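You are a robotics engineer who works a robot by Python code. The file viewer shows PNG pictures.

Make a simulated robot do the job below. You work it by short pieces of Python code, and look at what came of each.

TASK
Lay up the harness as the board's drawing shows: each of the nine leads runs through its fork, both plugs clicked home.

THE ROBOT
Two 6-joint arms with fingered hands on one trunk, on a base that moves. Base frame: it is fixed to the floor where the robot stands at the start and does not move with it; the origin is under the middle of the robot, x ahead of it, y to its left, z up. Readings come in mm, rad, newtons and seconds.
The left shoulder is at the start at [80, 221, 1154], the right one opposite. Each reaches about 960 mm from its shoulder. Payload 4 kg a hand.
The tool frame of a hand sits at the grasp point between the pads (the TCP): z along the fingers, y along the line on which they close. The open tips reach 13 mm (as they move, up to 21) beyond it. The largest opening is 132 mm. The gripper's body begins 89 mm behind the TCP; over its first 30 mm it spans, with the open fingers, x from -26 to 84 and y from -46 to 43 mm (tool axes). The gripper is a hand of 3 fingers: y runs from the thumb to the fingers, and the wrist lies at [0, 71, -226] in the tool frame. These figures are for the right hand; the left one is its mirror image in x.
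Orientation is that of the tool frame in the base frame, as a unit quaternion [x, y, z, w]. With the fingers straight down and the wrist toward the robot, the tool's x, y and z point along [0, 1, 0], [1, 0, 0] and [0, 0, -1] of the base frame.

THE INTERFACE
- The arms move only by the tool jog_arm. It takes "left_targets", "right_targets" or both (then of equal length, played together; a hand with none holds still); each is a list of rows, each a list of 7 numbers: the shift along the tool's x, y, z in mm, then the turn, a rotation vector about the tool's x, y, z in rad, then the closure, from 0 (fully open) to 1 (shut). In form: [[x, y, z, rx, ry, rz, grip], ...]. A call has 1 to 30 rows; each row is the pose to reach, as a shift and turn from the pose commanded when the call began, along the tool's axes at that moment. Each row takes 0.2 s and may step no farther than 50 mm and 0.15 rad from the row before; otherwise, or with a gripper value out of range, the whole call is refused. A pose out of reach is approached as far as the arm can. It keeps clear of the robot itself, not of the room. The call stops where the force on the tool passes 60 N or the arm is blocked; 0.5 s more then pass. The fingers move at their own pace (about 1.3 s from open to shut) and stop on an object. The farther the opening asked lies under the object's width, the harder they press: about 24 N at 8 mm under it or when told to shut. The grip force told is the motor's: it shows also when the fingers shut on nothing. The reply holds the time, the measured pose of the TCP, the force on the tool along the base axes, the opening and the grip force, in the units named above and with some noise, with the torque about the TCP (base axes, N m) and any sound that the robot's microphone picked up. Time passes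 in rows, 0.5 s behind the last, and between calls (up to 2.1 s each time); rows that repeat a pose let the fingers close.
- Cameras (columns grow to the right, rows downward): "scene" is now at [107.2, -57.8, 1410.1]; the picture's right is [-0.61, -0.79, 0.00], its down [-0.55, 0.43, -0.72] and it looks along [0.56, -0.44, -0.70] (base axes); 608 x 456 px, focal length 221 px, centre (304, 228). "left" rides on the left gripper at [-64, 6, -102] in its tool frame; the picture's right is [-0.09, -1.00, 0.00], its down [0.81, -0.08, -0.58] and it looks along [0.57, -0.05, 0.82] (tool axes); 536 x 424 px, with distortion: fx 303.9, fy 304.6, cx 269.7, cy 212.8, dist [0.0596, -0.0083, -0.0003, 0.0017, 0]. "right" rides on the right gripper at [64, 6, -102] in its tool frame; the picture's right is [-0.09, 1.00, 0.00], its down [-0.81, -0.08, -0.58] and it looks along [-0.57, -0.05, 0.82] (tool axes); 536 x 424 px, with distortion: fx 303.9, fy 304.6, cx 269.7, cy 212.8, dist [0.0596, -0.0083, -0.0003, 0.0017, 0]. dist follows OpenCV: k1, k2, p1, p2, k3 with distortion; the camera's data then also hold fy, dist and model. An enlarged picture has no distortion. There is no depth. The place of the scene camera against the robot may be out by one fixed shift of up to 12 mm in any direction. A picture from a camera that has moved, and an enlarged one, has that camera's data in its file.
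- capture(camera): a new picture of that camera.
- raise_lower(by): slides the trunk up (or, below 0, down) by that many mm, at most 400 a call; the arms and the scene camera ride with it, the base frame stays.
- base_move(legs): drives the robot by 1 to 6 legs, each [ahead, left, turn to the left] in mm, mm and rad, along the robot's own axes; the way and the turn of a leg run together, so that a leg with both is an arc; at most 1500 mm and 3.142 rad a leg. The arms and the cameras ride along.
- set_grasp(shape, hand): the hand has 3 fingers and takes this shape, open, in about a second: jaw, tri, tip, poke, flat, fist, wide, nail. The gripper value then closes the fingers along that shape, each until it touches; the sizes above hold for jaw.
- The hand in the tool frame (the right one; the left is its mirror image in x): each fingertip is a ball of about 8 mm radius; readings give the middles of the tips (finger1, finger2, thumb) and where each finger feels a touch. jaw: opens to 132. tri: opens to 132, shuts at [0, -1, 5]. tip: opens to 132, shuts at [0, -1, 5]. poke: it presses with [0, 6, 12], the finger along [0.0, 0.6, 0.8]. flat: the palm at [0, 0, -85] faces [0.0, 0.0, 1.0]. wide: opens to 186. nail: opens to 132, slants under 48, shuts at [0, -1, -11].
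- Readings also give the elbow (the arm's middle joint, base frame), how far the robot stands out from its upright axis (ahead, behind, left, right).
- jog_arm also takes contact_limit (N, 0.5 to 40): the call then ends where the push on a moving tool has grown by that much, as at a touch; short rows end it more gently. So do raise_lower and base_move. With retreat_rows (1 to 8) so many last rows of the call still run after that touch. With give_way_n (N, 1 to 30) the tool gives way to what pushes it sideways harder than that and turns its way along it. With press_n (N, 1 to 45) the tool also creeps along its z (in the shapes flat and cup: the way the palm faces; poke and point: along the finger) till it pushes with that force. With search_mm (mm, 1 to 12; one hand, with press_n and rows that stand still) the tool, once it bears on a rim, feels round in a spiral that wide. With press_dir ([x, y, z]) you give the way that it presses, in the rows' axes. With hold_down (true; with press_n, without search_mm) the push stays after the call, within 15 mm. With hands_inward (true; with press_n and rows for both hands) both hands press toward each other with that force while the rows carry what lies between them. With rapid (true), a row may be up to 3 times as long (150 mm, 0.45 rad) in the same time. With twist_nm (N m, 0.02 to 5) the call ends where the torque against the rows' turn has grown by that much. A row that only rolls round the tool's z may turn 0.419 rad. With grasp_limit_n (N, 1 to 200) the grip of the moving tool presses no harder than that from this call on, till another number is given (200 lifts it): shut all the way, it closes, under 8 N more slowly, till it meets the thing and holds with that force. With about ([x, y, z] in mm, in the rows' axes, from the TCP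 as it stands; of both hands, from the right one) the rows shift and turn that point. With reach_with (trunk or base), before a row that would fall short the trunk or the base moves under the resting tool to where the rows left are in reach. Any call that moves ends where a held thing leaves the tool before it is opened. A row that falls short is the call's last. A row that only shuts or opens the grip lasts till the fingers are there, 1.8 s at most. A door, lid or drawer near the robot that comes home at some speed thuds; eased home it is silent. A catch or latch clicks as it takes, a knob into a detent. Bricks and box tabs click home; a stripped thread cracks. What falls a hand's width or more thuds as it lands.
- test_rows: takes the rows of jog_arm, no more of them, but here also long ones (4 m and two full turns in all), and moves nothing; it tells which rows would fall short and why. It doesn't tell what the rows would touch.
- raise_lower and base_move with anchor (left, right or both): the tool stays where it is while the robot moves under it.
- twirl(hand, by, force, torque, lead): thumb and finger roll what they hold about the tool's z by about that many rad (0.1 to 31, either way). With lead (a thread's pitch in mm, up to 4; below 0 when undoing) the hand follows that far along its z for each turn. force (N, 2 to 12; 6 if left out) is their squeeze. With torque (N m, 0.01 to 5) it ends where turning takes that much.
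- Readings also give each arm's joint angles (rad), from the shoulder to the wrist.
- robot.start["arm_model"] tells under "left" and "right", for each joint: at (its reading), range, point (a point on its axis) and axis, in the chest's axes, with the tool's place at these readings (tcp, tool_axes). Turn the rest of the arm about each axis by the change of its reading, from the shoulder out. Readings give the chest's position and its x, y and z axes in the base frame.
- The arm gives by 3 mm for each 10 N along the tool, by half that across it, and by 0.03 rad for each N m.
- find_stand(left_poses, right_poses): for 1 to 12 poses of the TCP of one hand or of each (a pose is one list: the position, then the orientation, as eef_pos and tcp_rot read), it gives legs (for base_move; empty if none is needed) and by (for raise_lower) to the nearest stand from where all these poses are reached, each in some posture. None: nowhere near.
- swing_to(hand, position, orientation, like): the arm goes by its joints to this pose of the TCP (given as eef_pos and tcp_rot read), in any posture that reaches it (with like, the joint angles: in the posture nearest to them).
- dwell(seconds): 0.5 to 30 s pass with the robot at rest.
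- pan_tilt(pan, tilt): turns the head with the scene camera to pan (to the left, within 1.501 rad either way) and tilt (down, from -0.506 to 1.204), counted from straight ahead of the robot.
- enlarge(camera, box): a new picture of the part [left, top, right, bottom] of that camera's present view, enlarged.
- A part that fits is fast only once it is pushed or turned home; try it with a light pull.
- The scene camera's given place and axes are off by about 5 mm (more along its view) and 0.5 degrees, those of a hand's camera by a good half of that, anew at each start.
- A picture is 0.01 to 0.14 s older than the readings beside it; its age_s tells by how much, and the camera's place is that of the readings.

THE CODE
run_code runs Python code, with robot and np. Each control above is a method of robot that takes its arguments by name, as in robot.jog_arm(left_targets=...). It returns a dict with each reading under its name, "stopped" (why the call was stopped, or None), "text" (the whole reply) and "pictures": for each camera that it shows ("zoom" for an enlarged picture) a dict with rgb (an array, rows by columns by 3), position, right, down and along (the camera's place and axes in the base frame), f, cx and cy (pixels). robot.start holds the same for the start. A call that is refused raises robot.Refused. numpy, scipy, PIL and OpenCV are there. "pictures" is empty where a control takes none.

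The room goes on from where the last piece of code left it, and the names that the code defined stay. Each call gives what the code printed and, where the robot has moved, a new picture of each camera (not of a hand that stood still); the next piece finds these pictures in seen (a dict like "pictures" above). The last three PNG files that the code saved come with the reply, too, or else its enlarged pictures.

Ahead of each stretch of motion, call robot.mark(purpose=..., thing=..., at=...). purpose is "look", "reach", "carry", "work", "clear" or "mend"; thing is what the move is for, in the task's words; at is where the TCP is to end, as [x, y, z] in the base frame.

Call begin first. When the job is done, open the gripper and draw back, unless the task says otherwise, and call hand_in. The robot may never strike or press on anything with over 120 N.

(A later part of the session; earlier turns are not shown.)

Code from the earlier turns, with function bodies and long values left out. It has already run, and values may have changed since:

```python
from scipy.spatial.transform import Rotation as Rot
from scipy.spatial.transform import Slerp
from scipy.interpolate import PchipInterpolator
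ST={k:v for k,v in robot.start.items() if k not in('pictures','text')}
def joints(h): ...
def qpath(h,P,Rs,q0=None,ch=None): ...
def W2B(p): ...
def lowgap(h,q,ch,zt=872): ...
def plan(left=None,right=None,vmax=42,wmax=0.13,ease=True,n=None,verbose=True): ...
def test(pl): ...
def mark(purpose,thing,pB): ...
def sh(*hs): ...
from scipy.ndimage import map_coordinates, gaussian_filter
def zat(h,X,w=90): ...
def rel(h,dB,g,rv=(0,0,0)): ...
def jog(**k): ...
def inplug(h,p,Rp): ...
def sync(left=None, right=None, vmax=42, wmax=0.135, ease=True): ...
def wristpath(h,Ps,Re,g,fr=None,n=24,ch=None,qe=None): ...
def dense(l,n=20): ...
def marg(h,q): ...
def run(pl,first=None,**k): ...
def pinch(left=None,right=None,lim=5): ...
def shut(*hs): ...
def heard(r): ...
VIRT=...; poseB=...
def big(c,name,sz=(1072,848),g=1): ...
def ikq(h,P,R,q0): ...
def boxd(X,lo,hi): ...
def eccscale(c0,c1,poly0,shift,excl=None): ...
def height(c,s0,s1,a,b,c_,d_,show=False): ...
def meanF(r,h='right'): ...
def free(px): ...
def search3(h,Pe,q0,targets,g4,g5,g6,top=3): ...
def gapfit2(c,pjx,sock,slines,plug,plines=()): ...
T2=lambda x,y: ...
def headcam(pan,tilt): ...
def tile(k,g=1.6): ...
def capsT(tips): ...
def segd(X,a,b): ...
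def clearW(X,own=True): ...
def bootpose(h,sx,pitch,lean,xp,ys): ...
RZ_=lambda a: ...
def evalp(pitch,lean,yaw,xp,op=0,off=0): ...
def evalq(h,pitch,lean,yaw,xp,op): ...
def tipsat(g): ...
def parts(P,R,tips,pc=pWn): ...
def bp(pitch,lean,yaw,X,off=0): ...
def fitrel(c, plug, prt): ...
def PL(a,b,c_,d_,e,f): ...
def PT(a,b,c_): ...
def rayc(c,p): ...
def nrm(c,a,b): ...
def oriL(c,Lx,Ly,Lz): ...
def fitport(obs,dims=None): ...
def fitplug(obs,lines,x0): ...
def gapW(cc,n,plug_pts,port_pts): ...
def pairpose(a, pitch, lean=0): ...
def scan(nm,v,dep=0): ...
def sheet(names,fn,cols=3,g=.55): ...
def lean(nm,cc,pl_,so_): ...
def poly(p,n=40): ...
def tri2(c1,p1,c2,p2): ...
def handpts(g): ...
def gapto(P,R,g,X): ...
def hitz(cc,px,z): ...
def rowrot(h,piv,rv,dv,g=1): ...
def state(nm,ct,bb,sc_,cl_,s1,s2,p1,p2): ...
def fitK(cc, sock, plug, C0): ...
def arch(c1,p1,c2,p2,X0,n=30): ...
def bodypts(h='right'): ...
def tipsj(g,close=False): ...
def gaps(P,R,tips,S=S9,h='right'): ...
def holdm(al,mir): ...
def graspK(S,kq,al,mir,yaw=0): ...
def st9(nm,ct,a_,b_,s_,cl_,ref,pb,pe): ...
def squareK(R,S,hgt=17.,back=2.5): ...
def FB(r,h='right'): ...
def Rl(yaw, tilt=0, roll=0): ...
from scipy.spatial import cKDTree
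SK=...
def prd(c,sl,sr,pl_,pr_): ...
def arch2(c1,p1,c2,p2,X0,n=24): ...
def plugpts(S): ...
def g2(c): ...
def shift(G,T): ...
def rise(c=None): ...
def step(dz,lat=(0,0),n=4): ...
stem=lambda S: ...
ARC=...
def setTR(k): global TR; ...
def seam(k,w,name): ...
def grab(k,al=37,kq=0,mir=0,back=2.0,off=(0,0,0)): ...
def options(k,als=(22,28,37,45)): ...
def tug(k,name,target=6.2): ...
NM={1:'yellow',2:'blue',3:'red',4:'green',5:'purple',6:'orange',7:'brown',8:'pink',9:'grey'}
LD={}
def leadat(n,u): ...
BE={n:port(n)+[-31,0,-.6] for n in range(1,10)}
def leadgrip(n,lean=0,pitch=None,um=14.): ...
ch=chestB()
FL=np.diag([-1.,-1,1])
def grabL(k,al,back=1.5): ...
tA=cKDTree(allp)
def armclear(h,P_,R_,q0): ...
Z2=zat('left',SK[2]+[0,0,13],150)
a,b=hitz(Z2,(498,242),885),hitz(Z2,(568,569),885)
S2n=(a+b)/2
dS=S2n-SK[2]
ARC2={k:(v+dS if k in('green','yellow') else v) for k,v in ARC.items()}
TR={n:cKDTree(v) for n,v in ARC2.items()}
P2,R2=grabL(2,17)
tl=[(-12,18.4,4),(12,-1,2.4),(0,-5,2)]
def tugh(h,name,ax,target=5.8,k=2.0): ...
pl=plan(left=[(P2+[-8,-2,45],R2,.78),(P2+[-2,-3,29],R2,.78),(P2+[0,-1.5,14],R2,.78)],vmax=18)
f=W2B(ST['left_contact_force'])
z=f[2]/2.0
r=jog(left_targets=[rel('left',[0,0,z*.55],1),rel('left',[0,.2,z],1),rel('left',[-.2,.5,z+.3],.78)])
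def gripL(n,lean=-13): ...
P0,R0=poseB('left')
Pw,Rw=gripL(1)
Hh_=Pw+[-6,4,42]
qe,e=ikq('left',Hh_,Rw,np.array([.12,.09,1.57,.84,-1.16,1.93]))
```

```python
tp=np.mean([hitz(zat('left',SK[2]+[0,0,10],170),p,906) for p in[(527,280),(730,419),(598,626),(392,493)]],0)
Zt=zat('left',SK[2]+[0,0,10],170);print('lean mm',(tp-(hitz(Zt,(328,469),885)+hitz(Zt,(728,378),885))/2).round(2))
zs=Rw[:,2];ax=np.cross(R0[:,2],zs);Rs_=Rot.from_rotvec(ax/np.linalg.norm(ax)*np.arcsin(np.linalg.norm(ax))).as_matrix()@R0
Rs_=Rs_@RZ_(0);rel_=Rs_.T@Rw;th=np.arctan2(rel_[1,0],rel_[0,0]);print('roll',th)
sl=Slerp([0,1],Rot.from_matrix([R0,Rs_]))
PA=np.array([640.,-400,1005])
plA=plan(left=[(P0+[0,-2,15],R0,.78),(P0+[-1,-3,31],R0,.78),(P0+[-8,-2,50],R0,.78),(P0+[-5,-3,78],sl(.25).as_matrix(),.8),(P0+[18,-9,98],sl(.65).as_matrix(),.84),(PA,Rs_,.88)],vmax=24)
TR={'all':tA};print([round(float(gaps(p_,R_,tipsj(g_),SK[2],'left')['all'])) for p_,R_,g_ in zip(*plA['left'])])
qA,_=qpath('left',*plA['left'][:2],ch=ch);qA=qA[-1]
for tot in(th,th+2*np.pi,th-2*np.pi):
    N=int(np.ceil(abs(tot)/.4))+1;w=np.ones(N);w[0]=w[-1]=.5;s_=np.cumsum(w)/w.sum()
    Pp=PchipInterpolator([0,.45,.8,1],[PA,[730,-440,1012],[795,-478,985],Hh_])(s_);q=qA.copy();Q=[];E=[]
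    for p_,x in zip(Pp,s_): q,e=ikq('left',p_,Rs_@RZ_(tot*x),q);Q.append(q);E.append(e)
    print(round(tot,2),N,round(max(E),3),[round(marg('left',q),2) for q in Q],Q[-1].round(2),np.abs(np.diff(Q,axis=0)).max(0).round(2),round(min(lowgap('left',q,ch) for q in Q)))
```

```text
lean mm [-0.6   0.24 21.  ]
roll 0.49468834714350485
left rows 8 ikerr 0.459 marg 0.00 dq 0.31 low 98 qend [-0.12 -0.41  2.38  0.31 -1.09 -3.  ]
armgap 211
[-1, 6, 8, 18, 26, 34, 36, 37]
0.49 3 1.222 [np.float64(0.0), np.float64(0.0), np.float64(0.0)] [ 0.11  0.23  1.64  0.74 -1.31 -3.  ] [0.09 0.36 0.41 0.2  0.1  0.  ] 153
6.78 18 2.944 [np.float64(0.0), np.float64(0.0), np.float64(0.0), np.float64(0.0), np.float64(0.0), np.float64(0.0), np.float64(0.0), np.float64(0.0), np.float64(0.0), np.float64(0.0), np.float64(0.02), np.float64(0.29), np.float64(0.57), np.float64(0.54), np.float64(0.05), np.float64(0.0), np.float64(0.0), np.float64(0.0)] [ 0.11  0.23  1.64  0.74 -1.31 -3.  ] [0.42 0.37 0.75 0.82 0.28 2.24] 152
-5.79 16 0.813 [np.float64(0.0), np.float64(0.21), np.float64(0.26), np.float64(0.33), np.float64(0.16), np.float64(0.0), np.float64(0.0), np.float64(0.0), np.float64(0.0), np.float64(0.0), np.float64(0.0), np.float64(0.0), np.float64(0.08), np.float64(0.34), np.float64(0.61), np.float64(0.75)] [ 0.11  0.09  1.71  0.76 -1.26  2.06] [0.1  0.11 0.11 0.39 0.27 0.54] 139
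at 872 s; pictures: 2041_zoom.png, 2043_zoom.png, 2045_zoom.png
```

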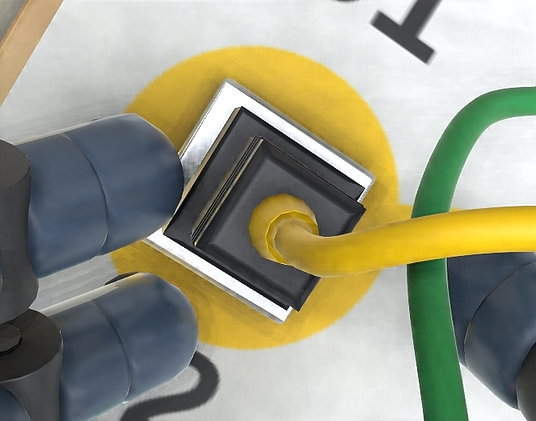

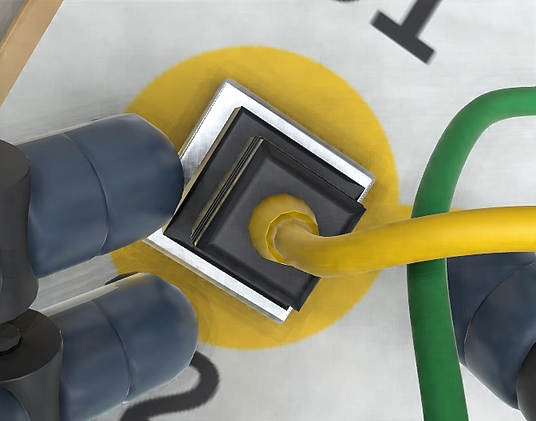

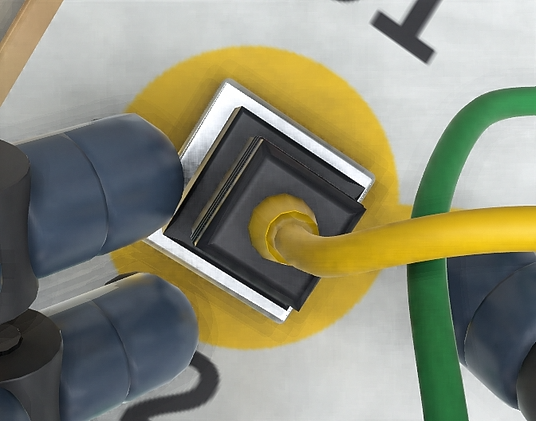

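```python
def turnto(R,z):
    ax=np.cross(R[:,2],z);n_=np.linalg.norm(ax);return Rot.from_rotvec(ax/n_*np.arcsin(n_)).as_matrix()@R
PA=np.array([625.,-395,1000]);PB=np.array([795.,-480,985]);best=[]
for zx in(.2,.3,.4,.5):
  for zy in(-.05,-.15,-.25,-.35):
    z_=np.array([zx,zy,-np.sqrt(1-zx*zx-zy*zy)]);RA=turnto(R0,z_)@RZ_(-.4);RB=turnto(Rw,z_)@RZ_(.25)
    rl=RA.T@RB;tot=np.arctan2(rl[1,0],rl[0,0])%(2*np.pi)-2*np.pi
    q,e=ikq('left',PA,RA,np.array([-.4,-.4,2.2,0,-1.1,-2.6]));m=[marg('left',q)];E=[e];Q=[q]
    s_=np.linspace(0,1,15)[1:];Pp=PchipInterpolator([0,.35,.7,1],[PA,[710,-428,1005],[770,-462,997],PB])(s_)
    for p_,x in zip(Pp,s_): q,e=ikq('left',p_,RA@RZ_(tot*x),q);m.append(marg('left',q));E.append(e);Q.append(q)
    print(zx,zy,round(tot,2),round(max(E),3),round(min(m),2),int(np.argmin(m)),np.abs(np.diff(Q,axis=0)).max(0).round(2),round(min(lowgap('left',q,ch) for q in Q)))
```

```text
0.2 -0.05 -5.13 0.847 0.0 5 [0.1  0.11 0.09 0.38 0.24 0.53] 165
0.2 -0.15 -5.15 0.739 0.0 5 [0.09 0.11 0.08 0.35 0.25 0.49] 165
0.2 -0.25 -5.17 0.621 0.0 5 [0.08 0.11 0.08 0.33 0.26 0.46] 166
0.2 -0.35 -5.19 0.495 0.0 6 [0.08 0.12 0.07 0.31 0.28 0.48] 165
0.3 -0.05 -5.15 0.738 0.0 5 [0.09 0.1  0.08 0.35 0.25 0.49] 166
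0.3 -0.15 -5.16 0.628 0.0 5 [0.09 0.11 0.08 0.33 0.26 0.46] 165
0.3 -0.25 -5.18 0.508 0.0 5 [0.08 0.11 0.07 0.31 0.27 0.43] 165
0.3 -0.35 -5.2 0.38 0.0 6 [0.08 0.11 0.06 0.29 0.27 0.41] 163
0.4 -0.05 -5.16 0.625 0.0 5 [0.09 0.1  0.08 0.32 0.26 0.46] 165
0.4 -0.15 -5.18 0.513 0.0 5 [0.08 0.11 0.07 0.31 0.27 0.43] 166
0.4 -0.25 -5.2 0.391 0.0 6 [0.08 0.11 0.05 0.29 0.28 0.4 ] 165
0.4 -0.35 -5.22 0.258 0.0 6 [0.09 0.11 0.05 0.28 0.28 0.37] 160
0.5 -0.05 -5.18 0.509 0.0 5 [0.08 0.1  0.07 0.3  0.28 0.42] 164
0.5 -0.15 -5.2 0.394 0.0 5 [0.08 0.1  0.06 0.29 0.29 0.4 ] 164
0.5 -0.25 -5.22 0.268 0.0 6 [0.09 0.1  0.04 0.28 0.29 0.37] 160
0.5 -0.35 -5.24 0.13 0.0 7 [0.09 0.1  0.03 0.27 0.3  0.34] 153
at 872 s; pictures: none, as the robot has not moved
```

```python
P0,R0=poseB('left')
hdr=np.array([[u,v,z] for u in(869,885,900) for v in np.arange(-775,-460,8.) for z in(900,920,935)])
sign=np.array([[950+.2*(z-868),v,z] for z in np.arange(868,1250,12.) for v in np.arange(-830,-400,12.)])
LDp={n:np.r_[dense(list(BE[n]+LD[n]),3),[BE[n]+[x,0,0] for x in(2,6,10)]] for n in LD}
TR={'all':tA,'hdr':cKDTree(hdr),'sign':cKDTree(sign),'leads':cKDTree(np.concatenate(list(LDp.values())))}
W1=[(P0+np.array(o),R0,.78) for o in[(0,-1.5,8),(0,-2.3,16),(-.5,-3,24),(-1.5,-3,32),(-4,-2.6,41),(-7,-2,50),(-8,-2,60)]]
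VIRT['left']=(W1[-1][0],R0)
W2=wristpath('left',[P0+[10,-6,95],[660,-410,1012],[730,-447,1005],[785,-478,978],Hh_],Rw,[.8,.86,.9,.9,.9],fr=[.1,.35,.66,.9,1],n=40,qe=qe)
VIRT.clear()
pl=sync(left=W1+W2,vmax=24,wmax=.14)
for p_,R_,g_ in list(zip(*pl['left']))[::2]: print(p_.round(0),R_[:,2].round(2),{n:round(float(x)) for n,x in gaps(p_,R_,tipsj(g_),SK[2],'left').items() if x<40})
```

```text
left rows 48 ikerr 0.000 marg 0.15 dq 0.13 low 109 qend [ 0.11  0.09  1.71  0.76 -1.26  2.06]
armgap 208 at 2
[ 590. -383.  912.] [ 0.41  0.1  -0.91] {'all': -1, 'board': 23, 'sock': 13}
[ 582. -383.  959.] [ 0.41  0.1  -0.91] {'all': 9}
[ 585. -384.  974.] [ 0.28  0.02 -0.96] {'all': 14}
[ 592. -385.  987.] [ 0.17 -0.08 -0.98] {'all': 16}
[ 601. -388.  996.] [ 0.09 -0.2  -0.98] {'all': 24}
[ 607. -389.  999.] [ 0.02 -0.33 -0.94] {'all': 32}
[ 615. -392. 1003.] [-0.   -0.46 -0.89] {'all': 36}
[ 625. -396. 1006.] [ 0.   -0.58 -0.82] {}
[ 637. -400. 1009.] [ 0.04 -0.68 -0.73] {}
[ 650. -406. 1011.] [ 0.1  -0.77 -0.63] {}
[ 662. -411. 1012.] [ 0.19 -0.82 -0.54] {'all': 39}
[ 672. -416. 1012.] [ 0.28 -0.84 -0.46] {'all': 32}
[ 684. -422. 1011.] [ 0.39 -0.84 -0.39] {'all': 26}
[ 696. -428. 1010.] [ 0.49 -0.8  -0.35] {'all': 26}
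[ 709. -435. 1008.] [ 0.58 -0.74 -0.34] {'all': 32}
[ 721. -442. 1007.] [ 0.66 -0.66 -0.36] {}
[ 732. -448. 1005.] [ 0.71 -0.58 -0.41] {}
[ 745. -456. 1001.] [ 0.73 -0.49 -0.48] {}
[ 759. -464.  995.] [ 0.71 -0.41 -0.58] {}
[ 770. -470.  989.] [ 0.65 -0.34 -0.68] {}
[ 780. -476.  982.] [ 0.55 -0.28 -0.78] {}
[ 789. -480.  974.] [ 0.42 -0.25 -0.87] {}
[ 801. -484.  960.] [ 0.26 -0.23 -0.94] {}
[ 806. -486.  948.] [ 0.09 -0.23 -0.97] {'hdr': 39, 'leads': 33}
at 872 s; pictures: none, as the robot has not moved
```

```python
W1=[(P0+np.array(o),R0,.78) for o in[(0,.3,8),(0,-.6,16),(-.5,-2.3,24),(-1.5,-3,32),(-4,-2.6,41),(-7,-2,50),(-8,-2,60)]]
VIRT['left']=(W1[-1][0],R0)
W2=wristpath('left',[P0+[12,-6,100],[665,-412,1028],[735,-449,1020],[787,-478,983],Hh_],Rw,[.8,.86,.9,.9,.9],fr=[.1,.35,.66,.9,1],n=40,qe=qe)
VIRT.clear()
pl=sync(left=W1+W2,vmax=22,wmax=.143);test(pl)
mark('reach',"yellow lead at port 1",Pw)
r=run(pl);print(poseB('left')[0],joints('left'))
ZW=zat('left',BE[1]+[10,-16,0],260);big(ZW,'zw.png',(1072,848),.9)
```

```text
left rows 48 ikerr 0.000 marg 0.12 dq 0.13 low 108 qend [ 0.11  0.09  1.71  0.76 -1.26  2.06]
armgap 209 at 2
every row is in reach
['stops so far: 2']
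['stops so far: 2']
[ 808.18  -485.867  945.4  ] [ 0.113  0.087  1.724  0.759 -1.264  2.066]
at 882 s; pictures: scene, left, zw.png
```

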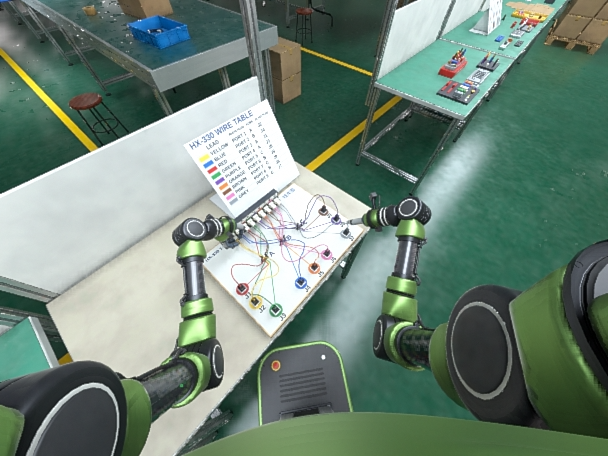

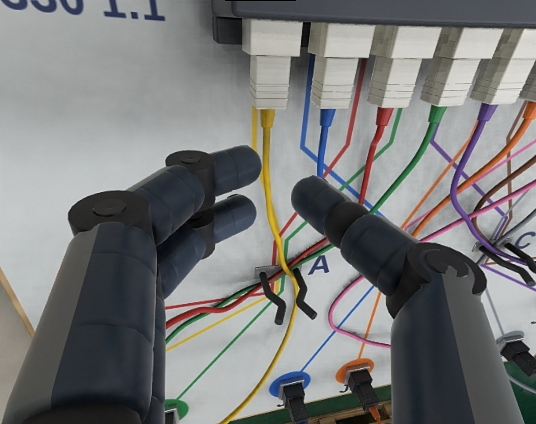

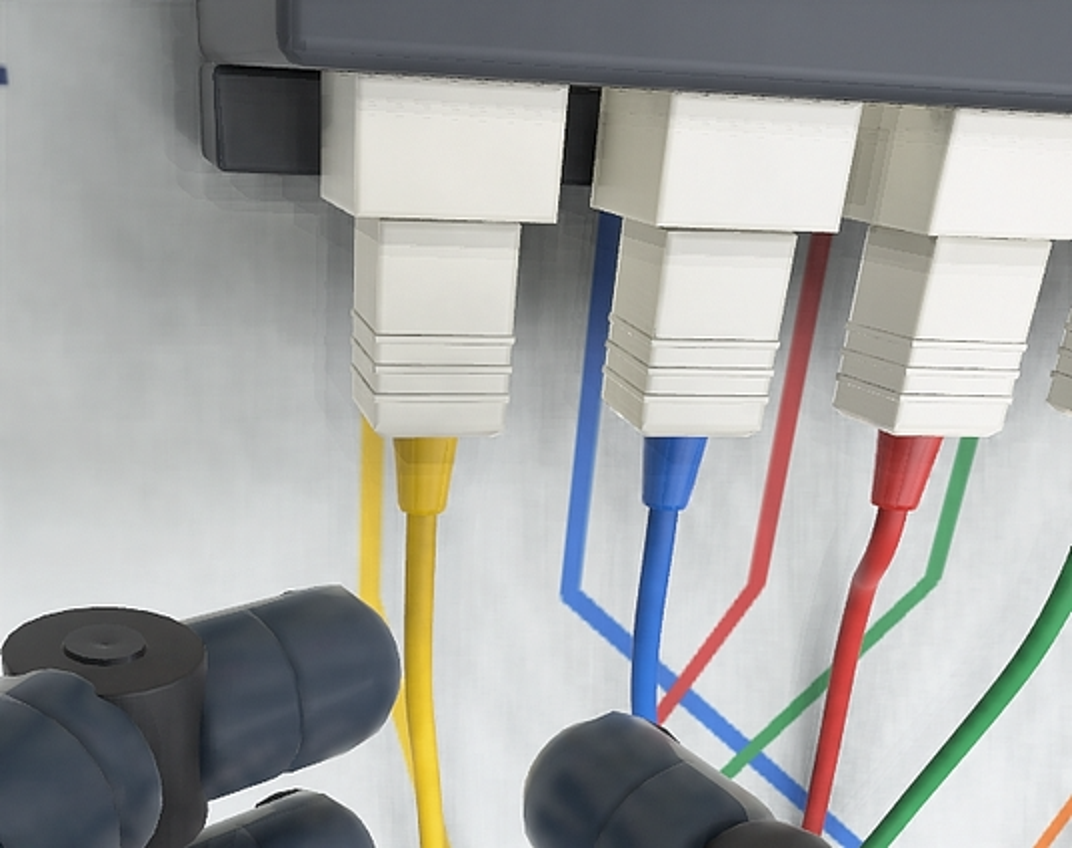

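```python
for n,px in((1,(422,513)),(2,(663,510)),(3,(890,508))): print(n,hitz(ZW,px,899.4).round(1),BE[n].round(1))
a,b=hitz(ZW,(355,216),910.6),hitz(ZW,(556,222),910.6);print(a.round(1),b.round(1),np.linalg.norm(a-b))
a,b=hitz(ZW,(658,227),910.6),hitz(ZW,(838,233),910.6);print(a.round(1),b.round(1),np.linalg.norm(a-b))
for px,u in(((420,600),8),((421,700),20),((428,800),35)): print(hitz(ZW,px,899.4+leadat(1,u)[2]).round(1))
print(gripL(1)[0],BE[1]+leadat(1,14))
```

```text
1 [ 823.3 -493.1  899.4] [ 827.3 -491.   899.4]
2 [ 823.1 -524.5  899.4] [ 827.  -523.   899.4]
3 [ 822.8 -556.9  899.4] [ 826.8 -555.   899.4]
[ 856.3 -482.2  910.6] [ 856.4 -503.1  910.6] 20.854892666267027
[ 856.2 -514.3  910.6] [ 856.2 -535.1  910.6] 20.832771949960655
[ 812.3 -493.3  899.4]
[ 798.2 -494.3  898.7]
[ 781.1 -496.8  895.5]
[ 812.988 -489.625  903.029] [ 813.257 -490.142  899.19 ]
at 882 s; pictures: none, as the robot has not moved
```

```python
for n in BE: BE[n]=np.array([825.3-.15*(n-1),-492.7-31.95*(n-1),899.4])
LD[1][:,1]-=np.clip(-LD[1][:,0]/12,0,2)*1.1
Pw,Rw=gripL(1);print(Pw)
r=run(plan(left=[(Pw+[-1,3,16],Rw,.9),(Pw,Rw,.9)],vmax=16,verbose=False),contact_limit=None) if False else run(plan(left=[(Pw+[-1,3,16],Rw,.9),(Pw,Rw,.9)],vmax=16,verbose=False))
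print(poseB('left')[0],W2B(ST['left_contact_force']).round(1))
r=jog(left_targets=[[0,0,0,0,0,0,1]],grasp_limit_n=14);sh('left')
inplug('left',BE[1],np.eye(3))
Za=zat('left',BE[1]+[6,0,0],200);big(Za,'za.png',(1072,848),.9)
```

```text
[ 810.976 -492.582  903.029]
['stops so far: 2']
[ 809.152 -492.056  904.   ] [ 0.3  0.1 -0.6]
['stops so far: 2']
t 885.1 left [ 808.7 -491.8  903.7] F [-0.2  0.9  0.1] w 0.0 gf 5.9 tips [[-12.2, 9.5, 6.4], [11.6, 6.1, 6.0], [0.5, -7.0, 5.1]] [('left_touch', [[-13.4, 2.8, 4.9], None, None])]
left tips [[-4.2, 9.3, -3.3], [-27.8, 5.1, -3.6], [-16.5, -7.0, 0.9]] touch [[-2.9, 3.1, -0.2], None, None]
at 885 s; pictures: scene, left, za.png
```

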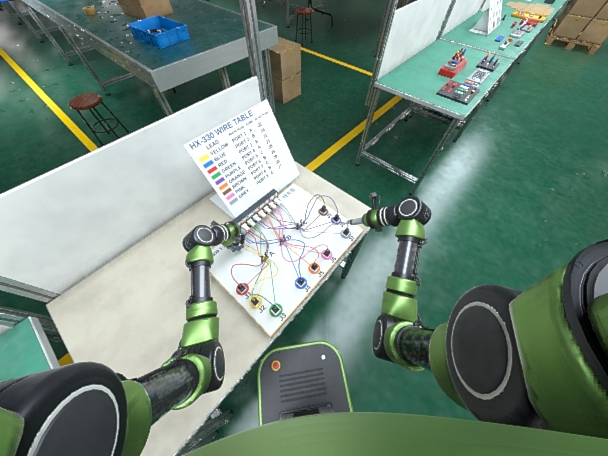

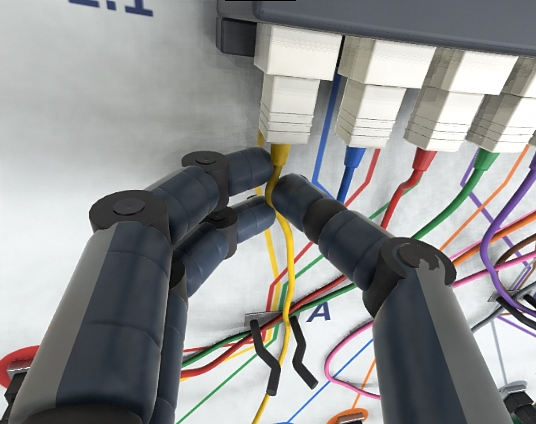

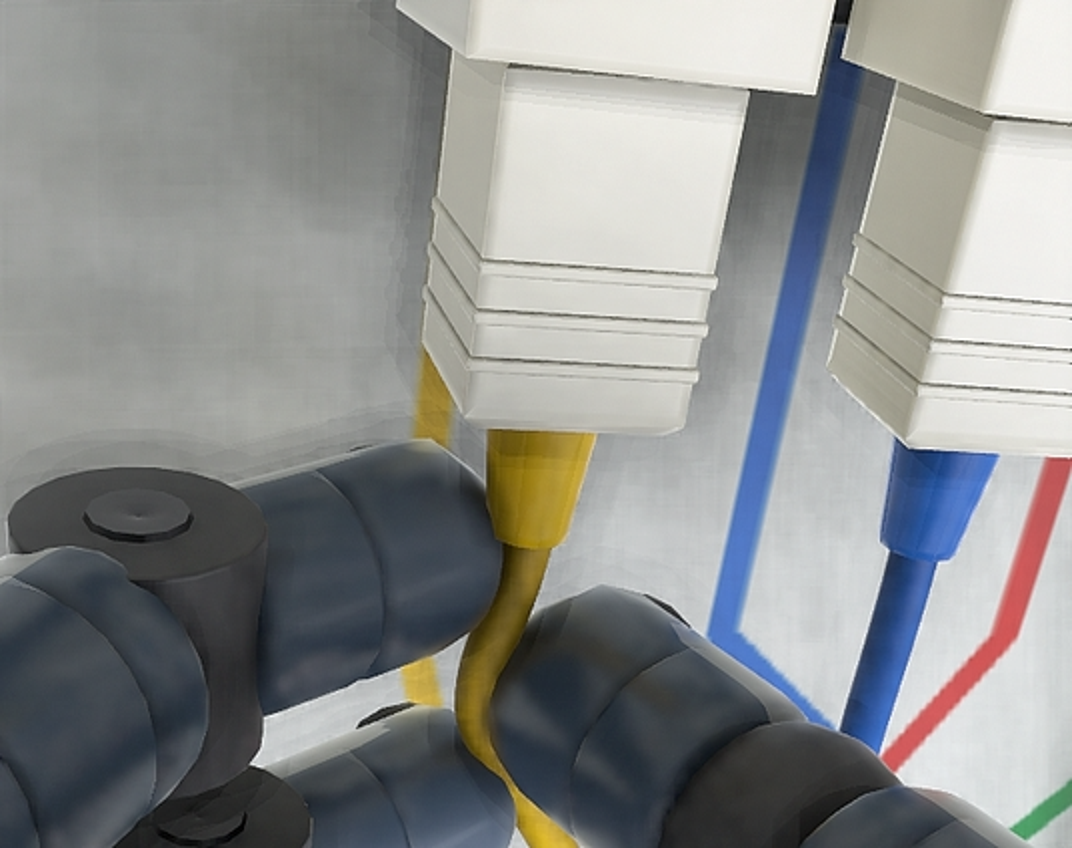

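```python
def prof(c,v,z,us):
    G=c['rgb'].astype(float).mean(2);X=np.array([[u,v+dv,z] for u in us for dv in np.linspace(-3.5,3.5,9)])
    w=X-c['position'];a=w@c['along'];x=c['cx']+c['f']*(w@c['right'])/a;y=c['cy']+c['f']*(w@c['down'])/a
    return map_coordinates(G,[y,x],order=1,mode='nearest').reshape(len(us),-1).mean(1)
def wgap(n,c=None,show=False):
    c=c or zat('left',BE[n]+[20,0,8],150);v=BE[n][1];u0=BE[n][0]+31
    us=np.arange(u0-4,u0+4,.05);p=prof(c,v,910.6,us);p=gaussian_filter(p,1.5)-gaussian_filter(p,14);e=us[p.argmin()]
    us=np.arange(e-27,e-7,.05);p=prof(c,v,907.6,us);p=gaussian_filter(p,1.5)-gaussian_filter(p,14)
    k=50;s=p[:-2*k]+p[k:-k]+p[2*k:];m=us[k:-k][s.argmin()]
    return round(float(e-m),2)
print([wgap(n,ZW) for n in(1,2,3)],[wgap(n,Za) for n in(1,)],[wgap(n) for n in(1,2,3)])
mark('work',"yellow lead's white plug in port 1, light pull",poseB('left')[0]+[-2,0,0])
r=jog(left_targets=[rel('left',np.array([-2.5,.2,0])*x,1) for x in(.5,1,1,1,1,1)]);sh('left')
print(FB(r,'left'),wgap(1),heard(r))
Zb=zat('left',BE[1]+[6,0,0],200);big(Zb,'zb.png',(1072,848),.9)
```

```text
[19.55, 19.65, 19.7] [19.75] [19.75, 19.85, 19.9]
['stops so far: 2']
t 886.7 left [ 807.9 -491.6  902.8] F [4.3 1.7 0.6] w 0.0 gf 13.4 tips [[-12.5, 8.1, 5.7], [11.5, 3.7, 6.6], [0.2, -5.2, 4.9]] [('left_touch', [[-14.5, 1.8, 4.7], None, None])]
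[2.8 1.  0.3] 19.6 []
at 887 s; pictures: scene, zb.png
```

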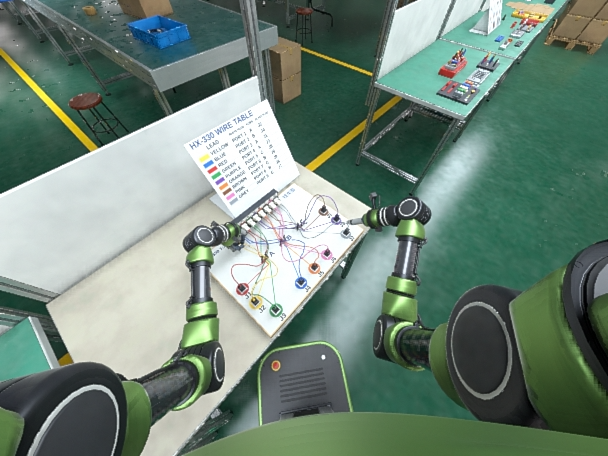

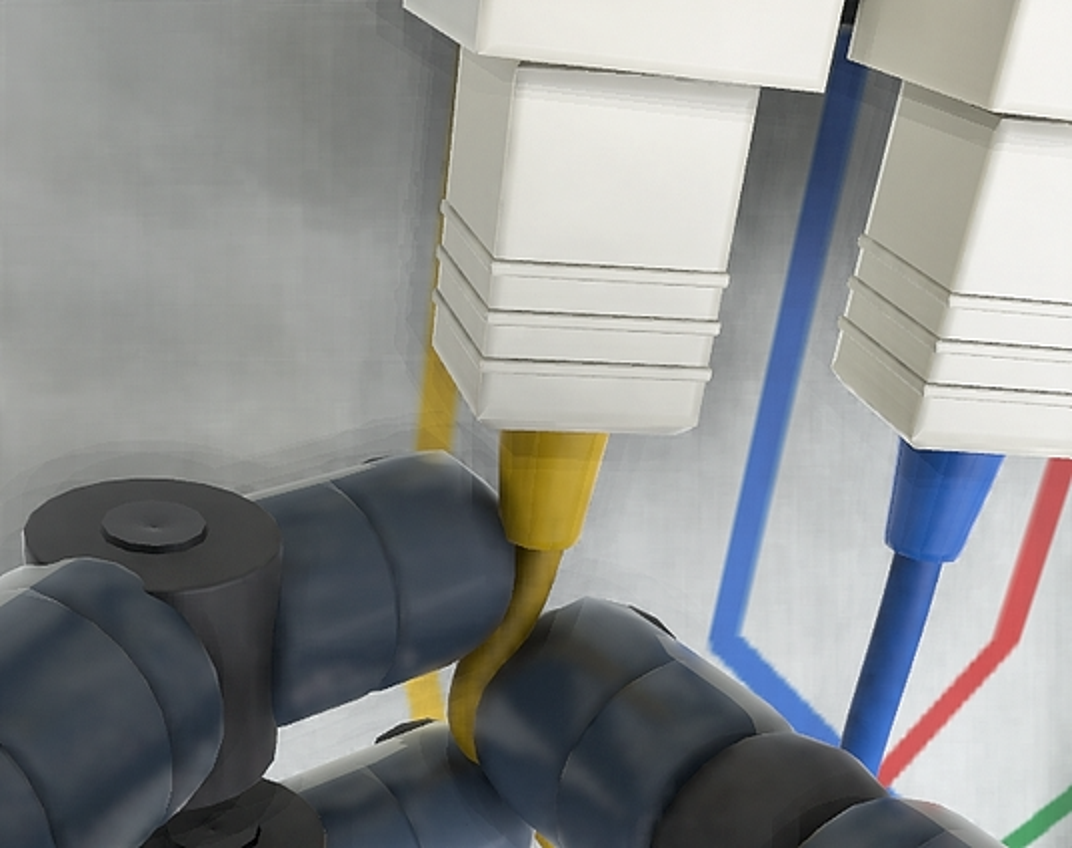

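```python
r=jog(left_targets=[rel('left',np.array([-.8,.6,0]),1)]*5);sh('left')
print(FB(r,'left'),wgap(1),heard(r))
Zb=zat('left',BE[1]+[6,0,0],200);big(Zb,'zb.png',(1072,848),.9)
```

```text
['stops so far: 2']
t 887.8 left [ 807.7 -491.5  903.3] F [3.9 1.  0. ] w 0.0 gf 13.8 tips [[-12.5, 8.1, 5.7], [11.5, 3.7, 6.6], [0.2, -5.2, 4.9]] [('left_touch', [[-14.4, 2.7, 6.5], None, None])]
[3.2 0.3 0.1] 19.65 []
at 888 s; pictures: scene, zb.png
```

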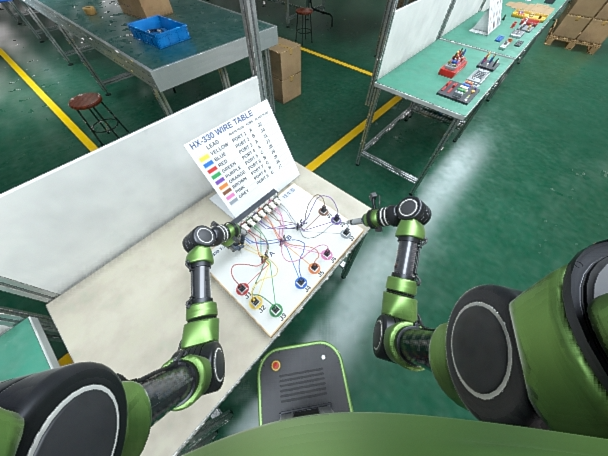

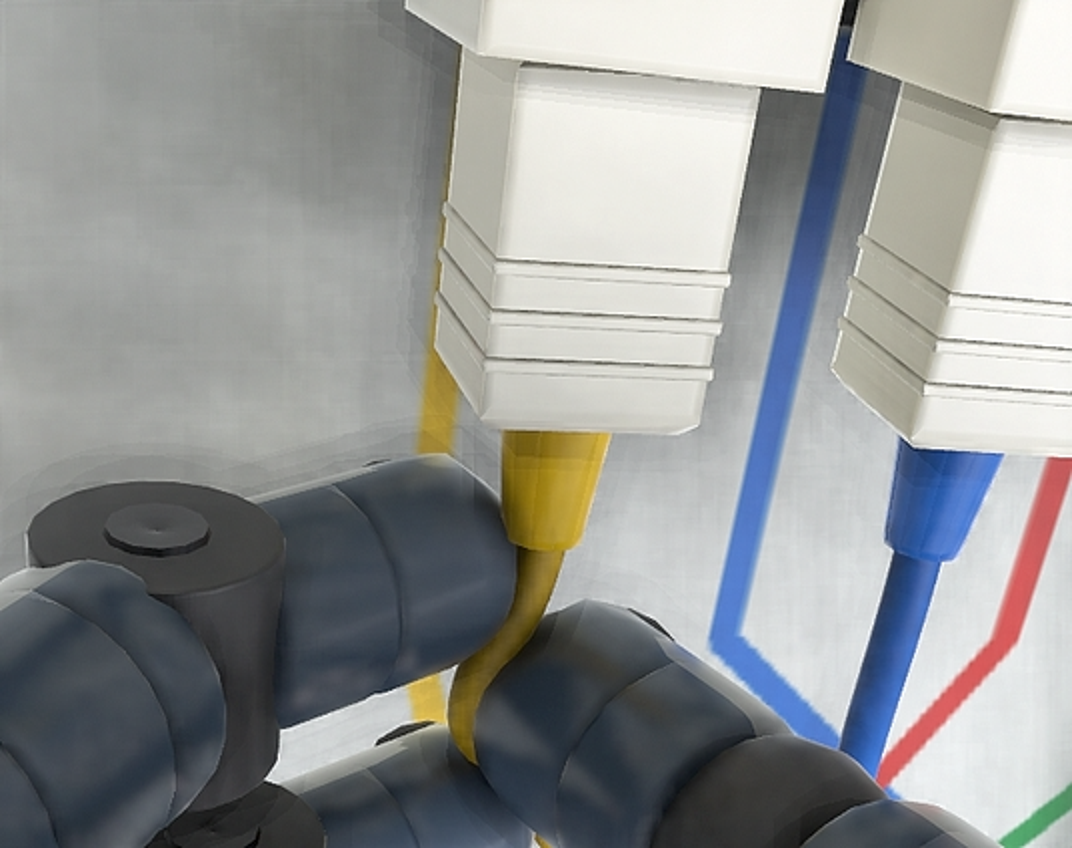

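```python
r=jog(left_targets=[rel('left',np.array([-2.0,.2,0]),1)]*5);sh('left')
print(FB(r,'left'),wgap(1),heard(r))
Zb=zat('left',BE[1]+[6,0,0],200);big(Zb,'zb.png',(1072,848),.9)
```

```text
['stops so far: 2']
t 888.9 left [ 808.4 -489.8  903.1] F [5.1 0.8 0.4] w 0.0 gf 14.2 tips [[-12.5, 8.1, 5.7], [11.5, 3.7, 6.6], [0.2, -5.2, 4.9]] [('left_touch', [[-16.4, 1.6, 6.8], None, None])]
[5.5 0.4 0.2] 19.6 []
at 889 s; pictures: scene, zb.png
```

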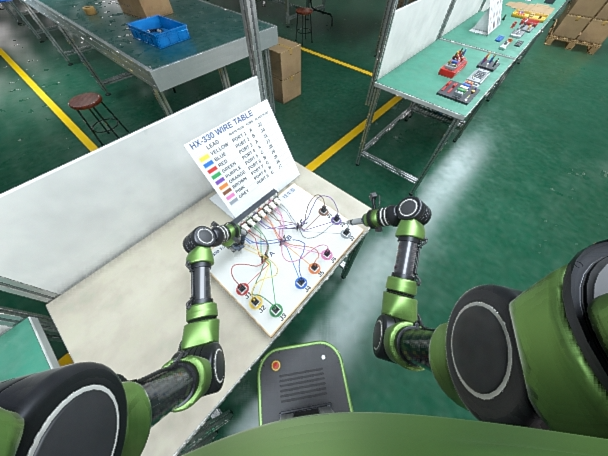

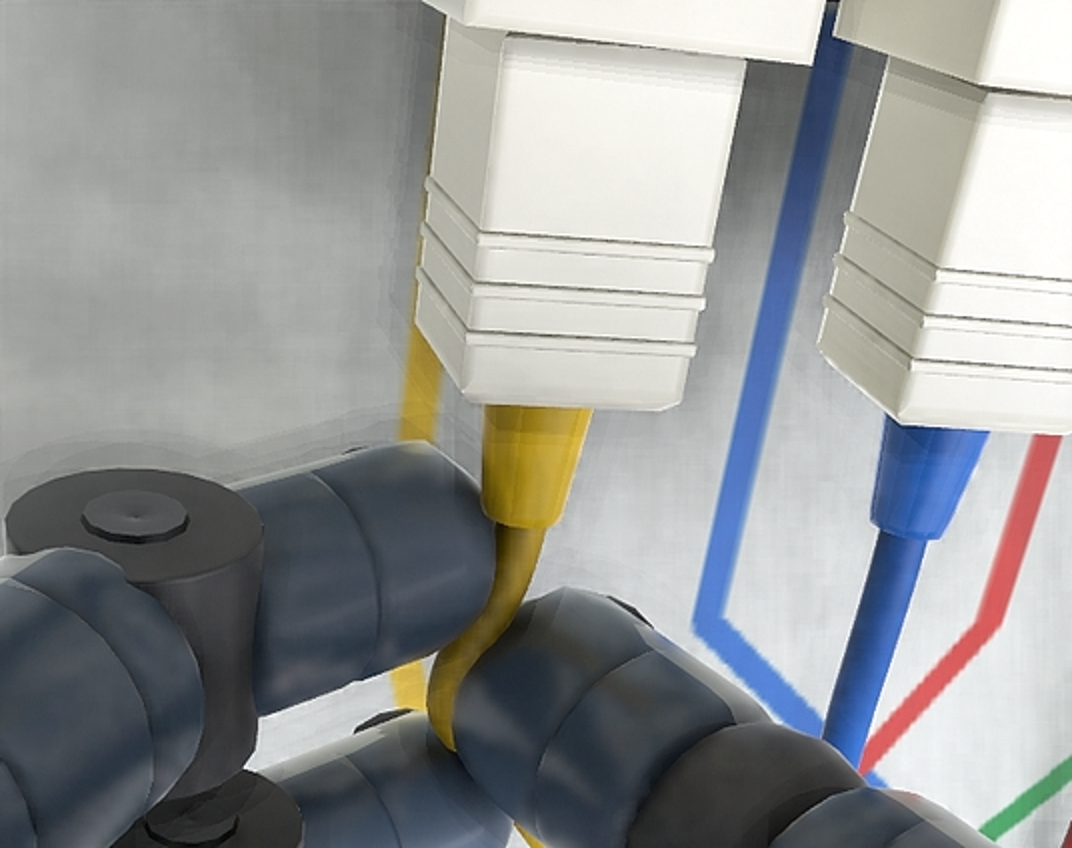

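```python
def letgo(back):
    r=jog(left_targets=[rel('left',[back*.55,-.3,0],1),rel('left',[back,-.6,0],1),rel('left',[back,-.6,0],.9)]);return r
def hop(n,lean=-13,dv=0):
    P0,R0=poseB('left');Pn,Rn=gripL(n,lean);Pn=Pn+[1,dv,0];up0=-R0[:,2];upn=-Rn[:,2];sl=Slerp([0,1],Rot.from_matrix([R0,Rn]))
    mark('reach',NM[n]+' lead at port %d'%n,Pn)
    pl=plan(left=[(P0+up0*17,R0,.9),((P0+Pn)/2+(up0+upn)/2*27,sl(.5).as_matrix(),.9),(Pn+upn*17,Rn,.9),(Pn,Rn,.9)],vmax=17,verbose=False)
    r=run(pl);print('at',(poseB('left')[0]-Pn).round(1),W2B(ST['left_contact_force']).round(1));return r
def wtest(n,first=4.6):
    g0=wgap(n)
    r=jog(left_targets=[[0,0,0,0,0,0,1]]*3);inplug('left',BE[n],np.eye(3));f0=W2B(ST['left_contact_force'])
    mark('work',NM[n]+" lead's white plug in port %d, light pull"%n,poseB('left')[0]+[-2,0,0])
    tot=first-np.clip(f0[0],-1,3)*.9;v=np.array([-tot,.7,0])
    r=jog(left_targets=[rel('left',v*x,1) for x in(.35,.7,1,1,1,1,1)]);f=FB(r,'left');g1=wgap(n);print(n,'f0',f0.round(1),'pull',f,W2B(ST['left_contact_force']).round(1),'gap',g0,g1,heard(r))
    fl=(f[0]+W2B(ST['left_contact_force'])[0])/2
    if fl<4.8 and g1-g0<.6 and not heard(r):
        s=float(np.clip((5.5-fl)/1.1,.8,2.4));tot+=s
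        r=jog(left_targets=[rel('left',[-s,np.clip(.4*f[1],-.6,.6),0],1)]*5);f=FB(r,'left');g1=wgap(n);print(n,'more',f,W2B(ST['left_contact_force']).round(1),'gap',g0,g1,heard(r))
    big(zat('left',BE[n]+[6,-6,0],220),'zb.png',(1072,848),.9);return tot
mark('clear',"yellow lead at port 1",poseB('left')[0]+[0,0,20])
letgo(4.6);hop(2);tot=wtest(2)
```

```text
['stops so far: 2']
['stops so far: 2']
at [-0.7 -2.6  2.3] [-0.8  0.5  3.1]
['stops so far: 2']
left tips [[-1.9, 9.6, -1.8], [-24.9, 4.0, -5.8], [-12.8, -6.5, -0.8]] touch [[-1.9, 4.3, -1.0], None, None]
['stops so far: 2']
2 f0 [-0.4 -0.5  1.5] pull [ 5.6 -0.6  1.5] [ 5.1 -0.6  1. ] gap 19.75 19.7 []
at 895 s; pictures: scene, left, zb.png
```

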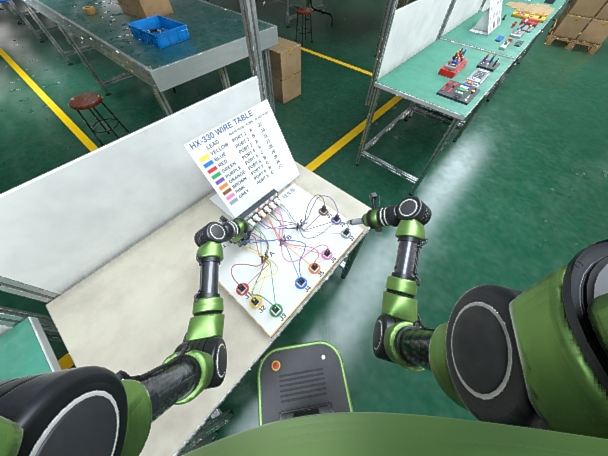

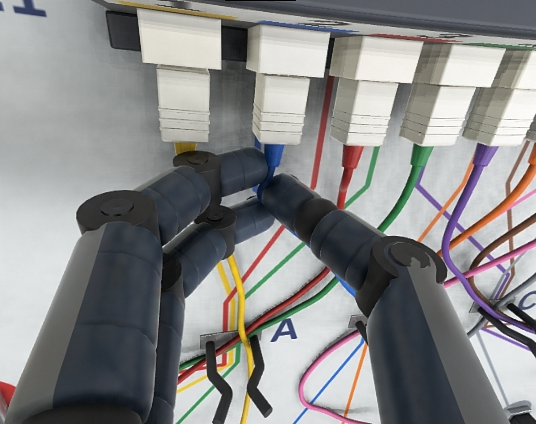

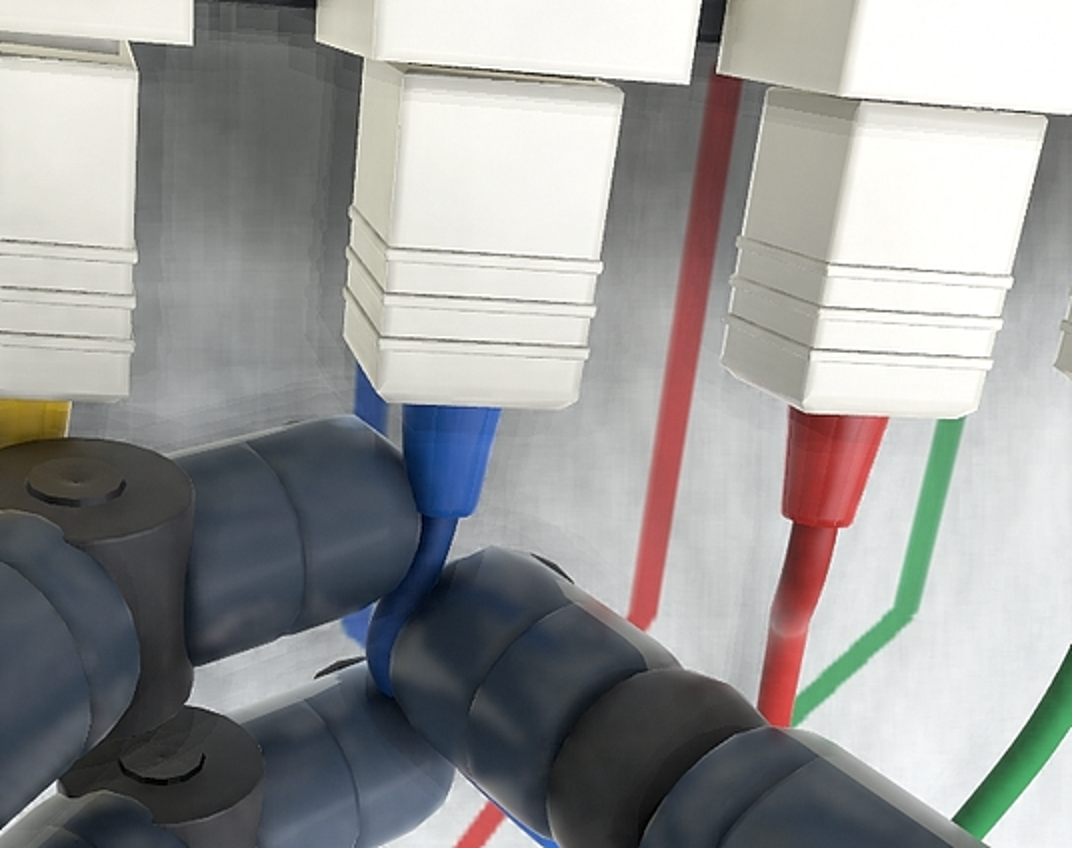

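```python
print([wgap(n) for n in(1,2,3,4)])
big(zat('left',BE[1]+[22,-14,4],170),'zb.png',(1072,848),1.0)
def tipsL(g): return [(-a,b,c) for a,b,c in tipsj(g)]
def wclear(n,P_,R_,g):
    o={}
    for nm,(X,r_) in zip(['f1','','f2','','th',''],capsT(tipsL(g))):
        if not nm: continue
        Y=P_+X@R_.T;rig=99;fl=99
        for m in(n-1,n+1):
            if m in BE:
                rig=min(rig,segd(Y,BE[m],BE[m]+[9,0,0]).min()-r_-3.6,boxd(Y-BE[m],np.array([10,-7.5,-7]),np.array([31,7.5,8.2])).min()-r_)
                fl=min(fl,cKDTree(BE[m]+LD[m]).query(Y)[0].min()-r_-1.9)
        o[nm]=(round(rig,1),round(fl,1))
    return o
def gripL(n,lean=-13,um=14.,pitch=None):
    P_,R_=leadgrip(n,lean,pitch,um);return P_,R_@FL
for lean_,um,g in((-13,14,.9),(0,14,.9),(0,20,.9),(0,20,.93),(-6,20,.93),(5,20,.93)):
    q=joints('left');print('lean',lean_,'um',um,'g',g)
    for n in(2,4,5,6,7,8,9):
        P_,R_=gripL(n,lean_,um);q,e=ikq('left',P_,R_,q);print('   ',n,wclear(n,P_,R_,g),round(e,3),round(marg('left',q),2))
```

```text
[19.65, 19.7, 19.6, 19.45]
lean -13 um 14 g 0.9
    2 {'f1': (np.float64(-4.1), np.float64(-3.1)), 'f2': (np.float64(15.2), np.float64(-4.9)), 'th': (np.float64(10.0), np.float64(9.2))} 0.0 0.92
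    4 {'f1': (np.float64(-3.8), np.float64(-3.0)), 'f2': (np.float64(15.0), np.float64(1.9)), 'th': (np.float64(9.6), np.float64(5.1))} 0.0 0.94
    5 {'f1': (np.float64(-3.9), np.float64(-3.3)), 'f2': (np.float64(16.0), np.float64(-0.8)), 'th': (np.float64(9.3), np.float64(5.0))} 0.0 0.83
    6 {'f1': (np.float64(-4.0), np.float64(-2.2)), 'f2': (np.float64(10.2), np.float64(-6.4)), 'th': (np.float64(13.2), np.float64(6.4))} 0.0 0.71
    7 {'f1': (np.float64(-4.3), np.float64(-2.5)), 'f2': (np.float64(10.6), np.float64(-4.1)), 'th': (np.float64(13.0), np.float64(5.3))} 0.0 0.58
    8 {'f1': (np.float64(-4.0), np.float64(-2.0)), 'f2': (np.float64(9.6), np.float64(-3.3)), 'th': (np.float64(13.6), np.float64(10.2))} 0.0 0.32
    9 {'f1': (np.float64(-4.0), np.float64(-2.7)), 'f2': (np.float64(13.9), np.float64(-3.0)), 'th': (np.float64(37.9), np.float64(38.4))} 0.0 0.27
lean 0 um 14 g 0.9
    2 {'f1': (np.float64(0.4), np.float64(1.5)), 'f2': (np.float64(16.8), np.float64(-0.2)), 'th': (np.float64(7.1), np.float64(5.7))} 0.0 0.76
    4 {'f1': (np.float64(0.9), np.float64(1.9)), 'f2': (np.float64(16.8), np.float64(4.9)), 'th': (np.float64(6.9), np.float64(0.9))} 0.0 0.71
    5 {'f1': (np.float64(0.5), np.float64(1.4)), 'f2': (np.float64(17.6), np.float64(3.5)), 'th': (np.float64(6.2), np.float64(1.1))} 0.0 0.64
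    6 {'f1': (np.float64(0.6), np.float64(2.3)), 'f2': (np.float64(12.2), np.float64(-2.3)), 'th': (np.float64(11.0), np.float64(2.5))} 0.0 0.62
    7 {'f1': (np.float64(0.3), np.float64(2.0)), 'f2': (np.float64(12.5), np.float64(0.5)), 'th': (np.float64(10.8), np.float64(1.2))} 0.0 0.46
    8 {'f1': (np.float64(0.6), np.float64(2.4)), 'f2': (np.float64(11.7), np.float64(1.1)), 'th': (np.float64(11.4), np.float64(6.4))} 0.0 0.11
    9 {'f1': (np.float64(0.8), np.float64(2.1)), 'f2': (np.float64(15.8), np.float64(2.7)), 'th': (np.float64(38.2), np.float64(38.8))} 0.0 -0.17
lean 0 um 20 g 0.9
    2 {'f1': (np.float64(4.2), np.float64(1.0)), 'f2': (np.float64(24.3), np.float64(0.2)), 'th': (np.float64(10.9), np.float64(8.2))} 0.0 0.67
    4 {'f1': (np.float64(3.1), np.float64(2.3)), 'f2': (np.float64(20.8), np.float64(3.6)), 'th': (np.float64(13.5), np.float64(1.3))} 0.0 0.78
    5 {'f1': (np.float64(4.2), np.float64(1.3)), 'f2': (np.float64(24.5), np.float64(5.5)), 'th': (np.float64(10.2), np.float64(0.3))} 0.0 0.56
    6 {'f1': (np.float64(1.3), np.float64(1.9)), 'f2': (np.float64(16.1), np.float64(-4.6)), 'th': (np.float64(18.1), np.float64(3.0))} 0.0 0.69
    7 {'f1': (np.float64(1.2), np.float64(1.4)), 'f2': (np.float64(17.2), np.float64(0.2)), 'th': (np.float64(17.3), np.float64(0.8))} 0.0 0.55
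    8 {'f1': (np.float64(1.2), np.float64(2.3)), 'f2': (np.float64(15.5), np.float64(0.1)), 'th': (np.float64(18.6), np.float64(7.6))} 0.0 0.27
    9 {'f1': (np.float64(2.4), np.float64(2.1)), 'f2': (np.float64(19.1), np.float64(2.0)), 'th': (np.float64(40.3), np.float64(39.4))} 0.0 0.03
lean 0 um 20 g 0.93
    2 {'f1': (np.float64(5.5), np.float64(2.6)), 'f2': (np.float64(24.9), np.float64(1.8)), 'th': (np.float64(11.9), np.float64(9.6))} 0.0 0.67
    4 {'f1': (np.float64(4.7), np.float64(4.0)), 'f2': (np.float64(21.5), np.float64(4.8)), 'th': (np.float64(14.3), np.float64(2.9))} 0.0 0.78
    5 {'f1': (np.float64(5.4), np.float64(3.0)), 'f2': (np.float64(25.1), np.float64(7.1)), 'th': (np.float64(11.3), np.float64(1.9))} 0.0 0.56
    6 {'f1': (np.float64(2.9), np.float64(3.5)), 'f2': (np.float64(16.9), np.float64(-3.1)), 'th': (np.float64(18.8), np.float64(4.6))} 0.0 0.69
    7 {'f1': (np.float64(2.8), np.float64(3.0)), 'f2': (np.float64(18.0), np.float64(1.8)), 'th': (np.float64(18.1), np.float64(2.4))} 0.0 0.55
    8 {'f1': (np.float64(2.8), np.float64(3.9)), 'f2': (np.float64(16.3), np.float64(1.8)), 'th': (np.float64(19.3), np.float64(9.1))} 0.0 0.27
    9 {'f1': (np.float64(4.0), np.float64(3.8)), 'f2': (np.float64(19.9), np.float64(3.7)), 'th': (np.float64(38.4), np.float64(37.3))} 0.0 0.03
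lean -6 um 20 g 0.93
    2 {'f1': (np.float64(4.0), np.float64(0.7)), 'f2': (np.float64(24.2), np.float64(-0.3)), 'th': (np.float64(13.3), np.float64(11.3))} 0.0 0.77
    4 {'f1': (np.float64(2.7), np.float64(1.9)), 'f2': (np.float64(20.6), np.float64(3.6)), 'th': (np.float64(15.2), np.float64(5.0))} 0.0 0.88
    5 {'f1': (np.float64(4.0), np.float64(1.1)), 'f2': (np.float64(24.4), np.float64(5.3)), 'th': (np.float64(12.6), np.float64(3.7))} 0.0 0.64
    6 {'f1': (np.float64(0.9), np.float64(1.5)), 'f2': (np.float64(15.9), np.float64(-4.9)), 'th': (np.float64(19.5), np.float64(6.4))} 0.0 0.73
    7 {'f1': (np.float64(0.9), np.float64(1.0)), 'f2': (np.float64(17.0), np.float64(-0.3)), 'th': (np.float64(18.9), np.float64(4.3))} 0.0 0.61
    8 {'f1': (np.float64(0.8), np.float64(1.9)), 'f2': (np.float64(15.3), np.float64(-0.2)), 'th': (np.float64(20.0), np.float64(10.9))} 0.0 0.35
    9 {'f1': (np.float64(2.0), np.float64(1.5)), 'f2': (np.float64(18.9), np.float64(1.1)), 'th': (np.float64(38.3), np.float64(37.1))} 0.0 0.2
lean 5 um 20 g 0.93
    2 {'f1': (np.float64(6.6), np.float64(4.1)), 'f2': (np.float64(25.4), np.float64(3.4)), 'th': (np.float64(10.8), np.float64(8.0))} 0.0 0.61
    4 {'f1': (np.float64(6.2), np.float64(5.5)), 'f2': (np.float64(22.3), np.float64(5.8)), 'th': (np.float64(13.5), np.float64(0.9))} 0.0 0.71
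    5 {'f1': (np.float64(6.6), np.float64(4.4)), 'f2': (np.float64(25.6), np.float64(8.5)), 'th': (np.float64(10.1), np.float64(0.2))} 0.0 0.51
    6 {'f1': (np.float64(4.4), np.float64(5.0)), 'f2': (np.float64(17.8), np.float64(-1.8)), 'th': (np.float64(18.1), np.float64(2.9))} 0.0 0.64
    7 {'f1': (np.float64(4.3), np.float64(4.5)), 'f2': (np.float64(18.7), np.float64(3.5)), 'th': (np.float64(17.3), np.float64(0.5))} 0.0 0.48
    8 {'f1': (np.float64(4.3), np.float64(5.4)), 'f2': (np.float64(17.1), np.float64(3.2)), 'th': (np.float64(18.7), np.float64(7.4))} 0.0 0.16
    9 {'f1': (np.float64(5.6), np.float64(5.5)), 'f2': (np.float64(20.7), np.float64(5.6)), 'th': (np.float64(38.4), np.float64(37.4))} 0.018 -0.34
at 895 s; pictures: zb.png
```

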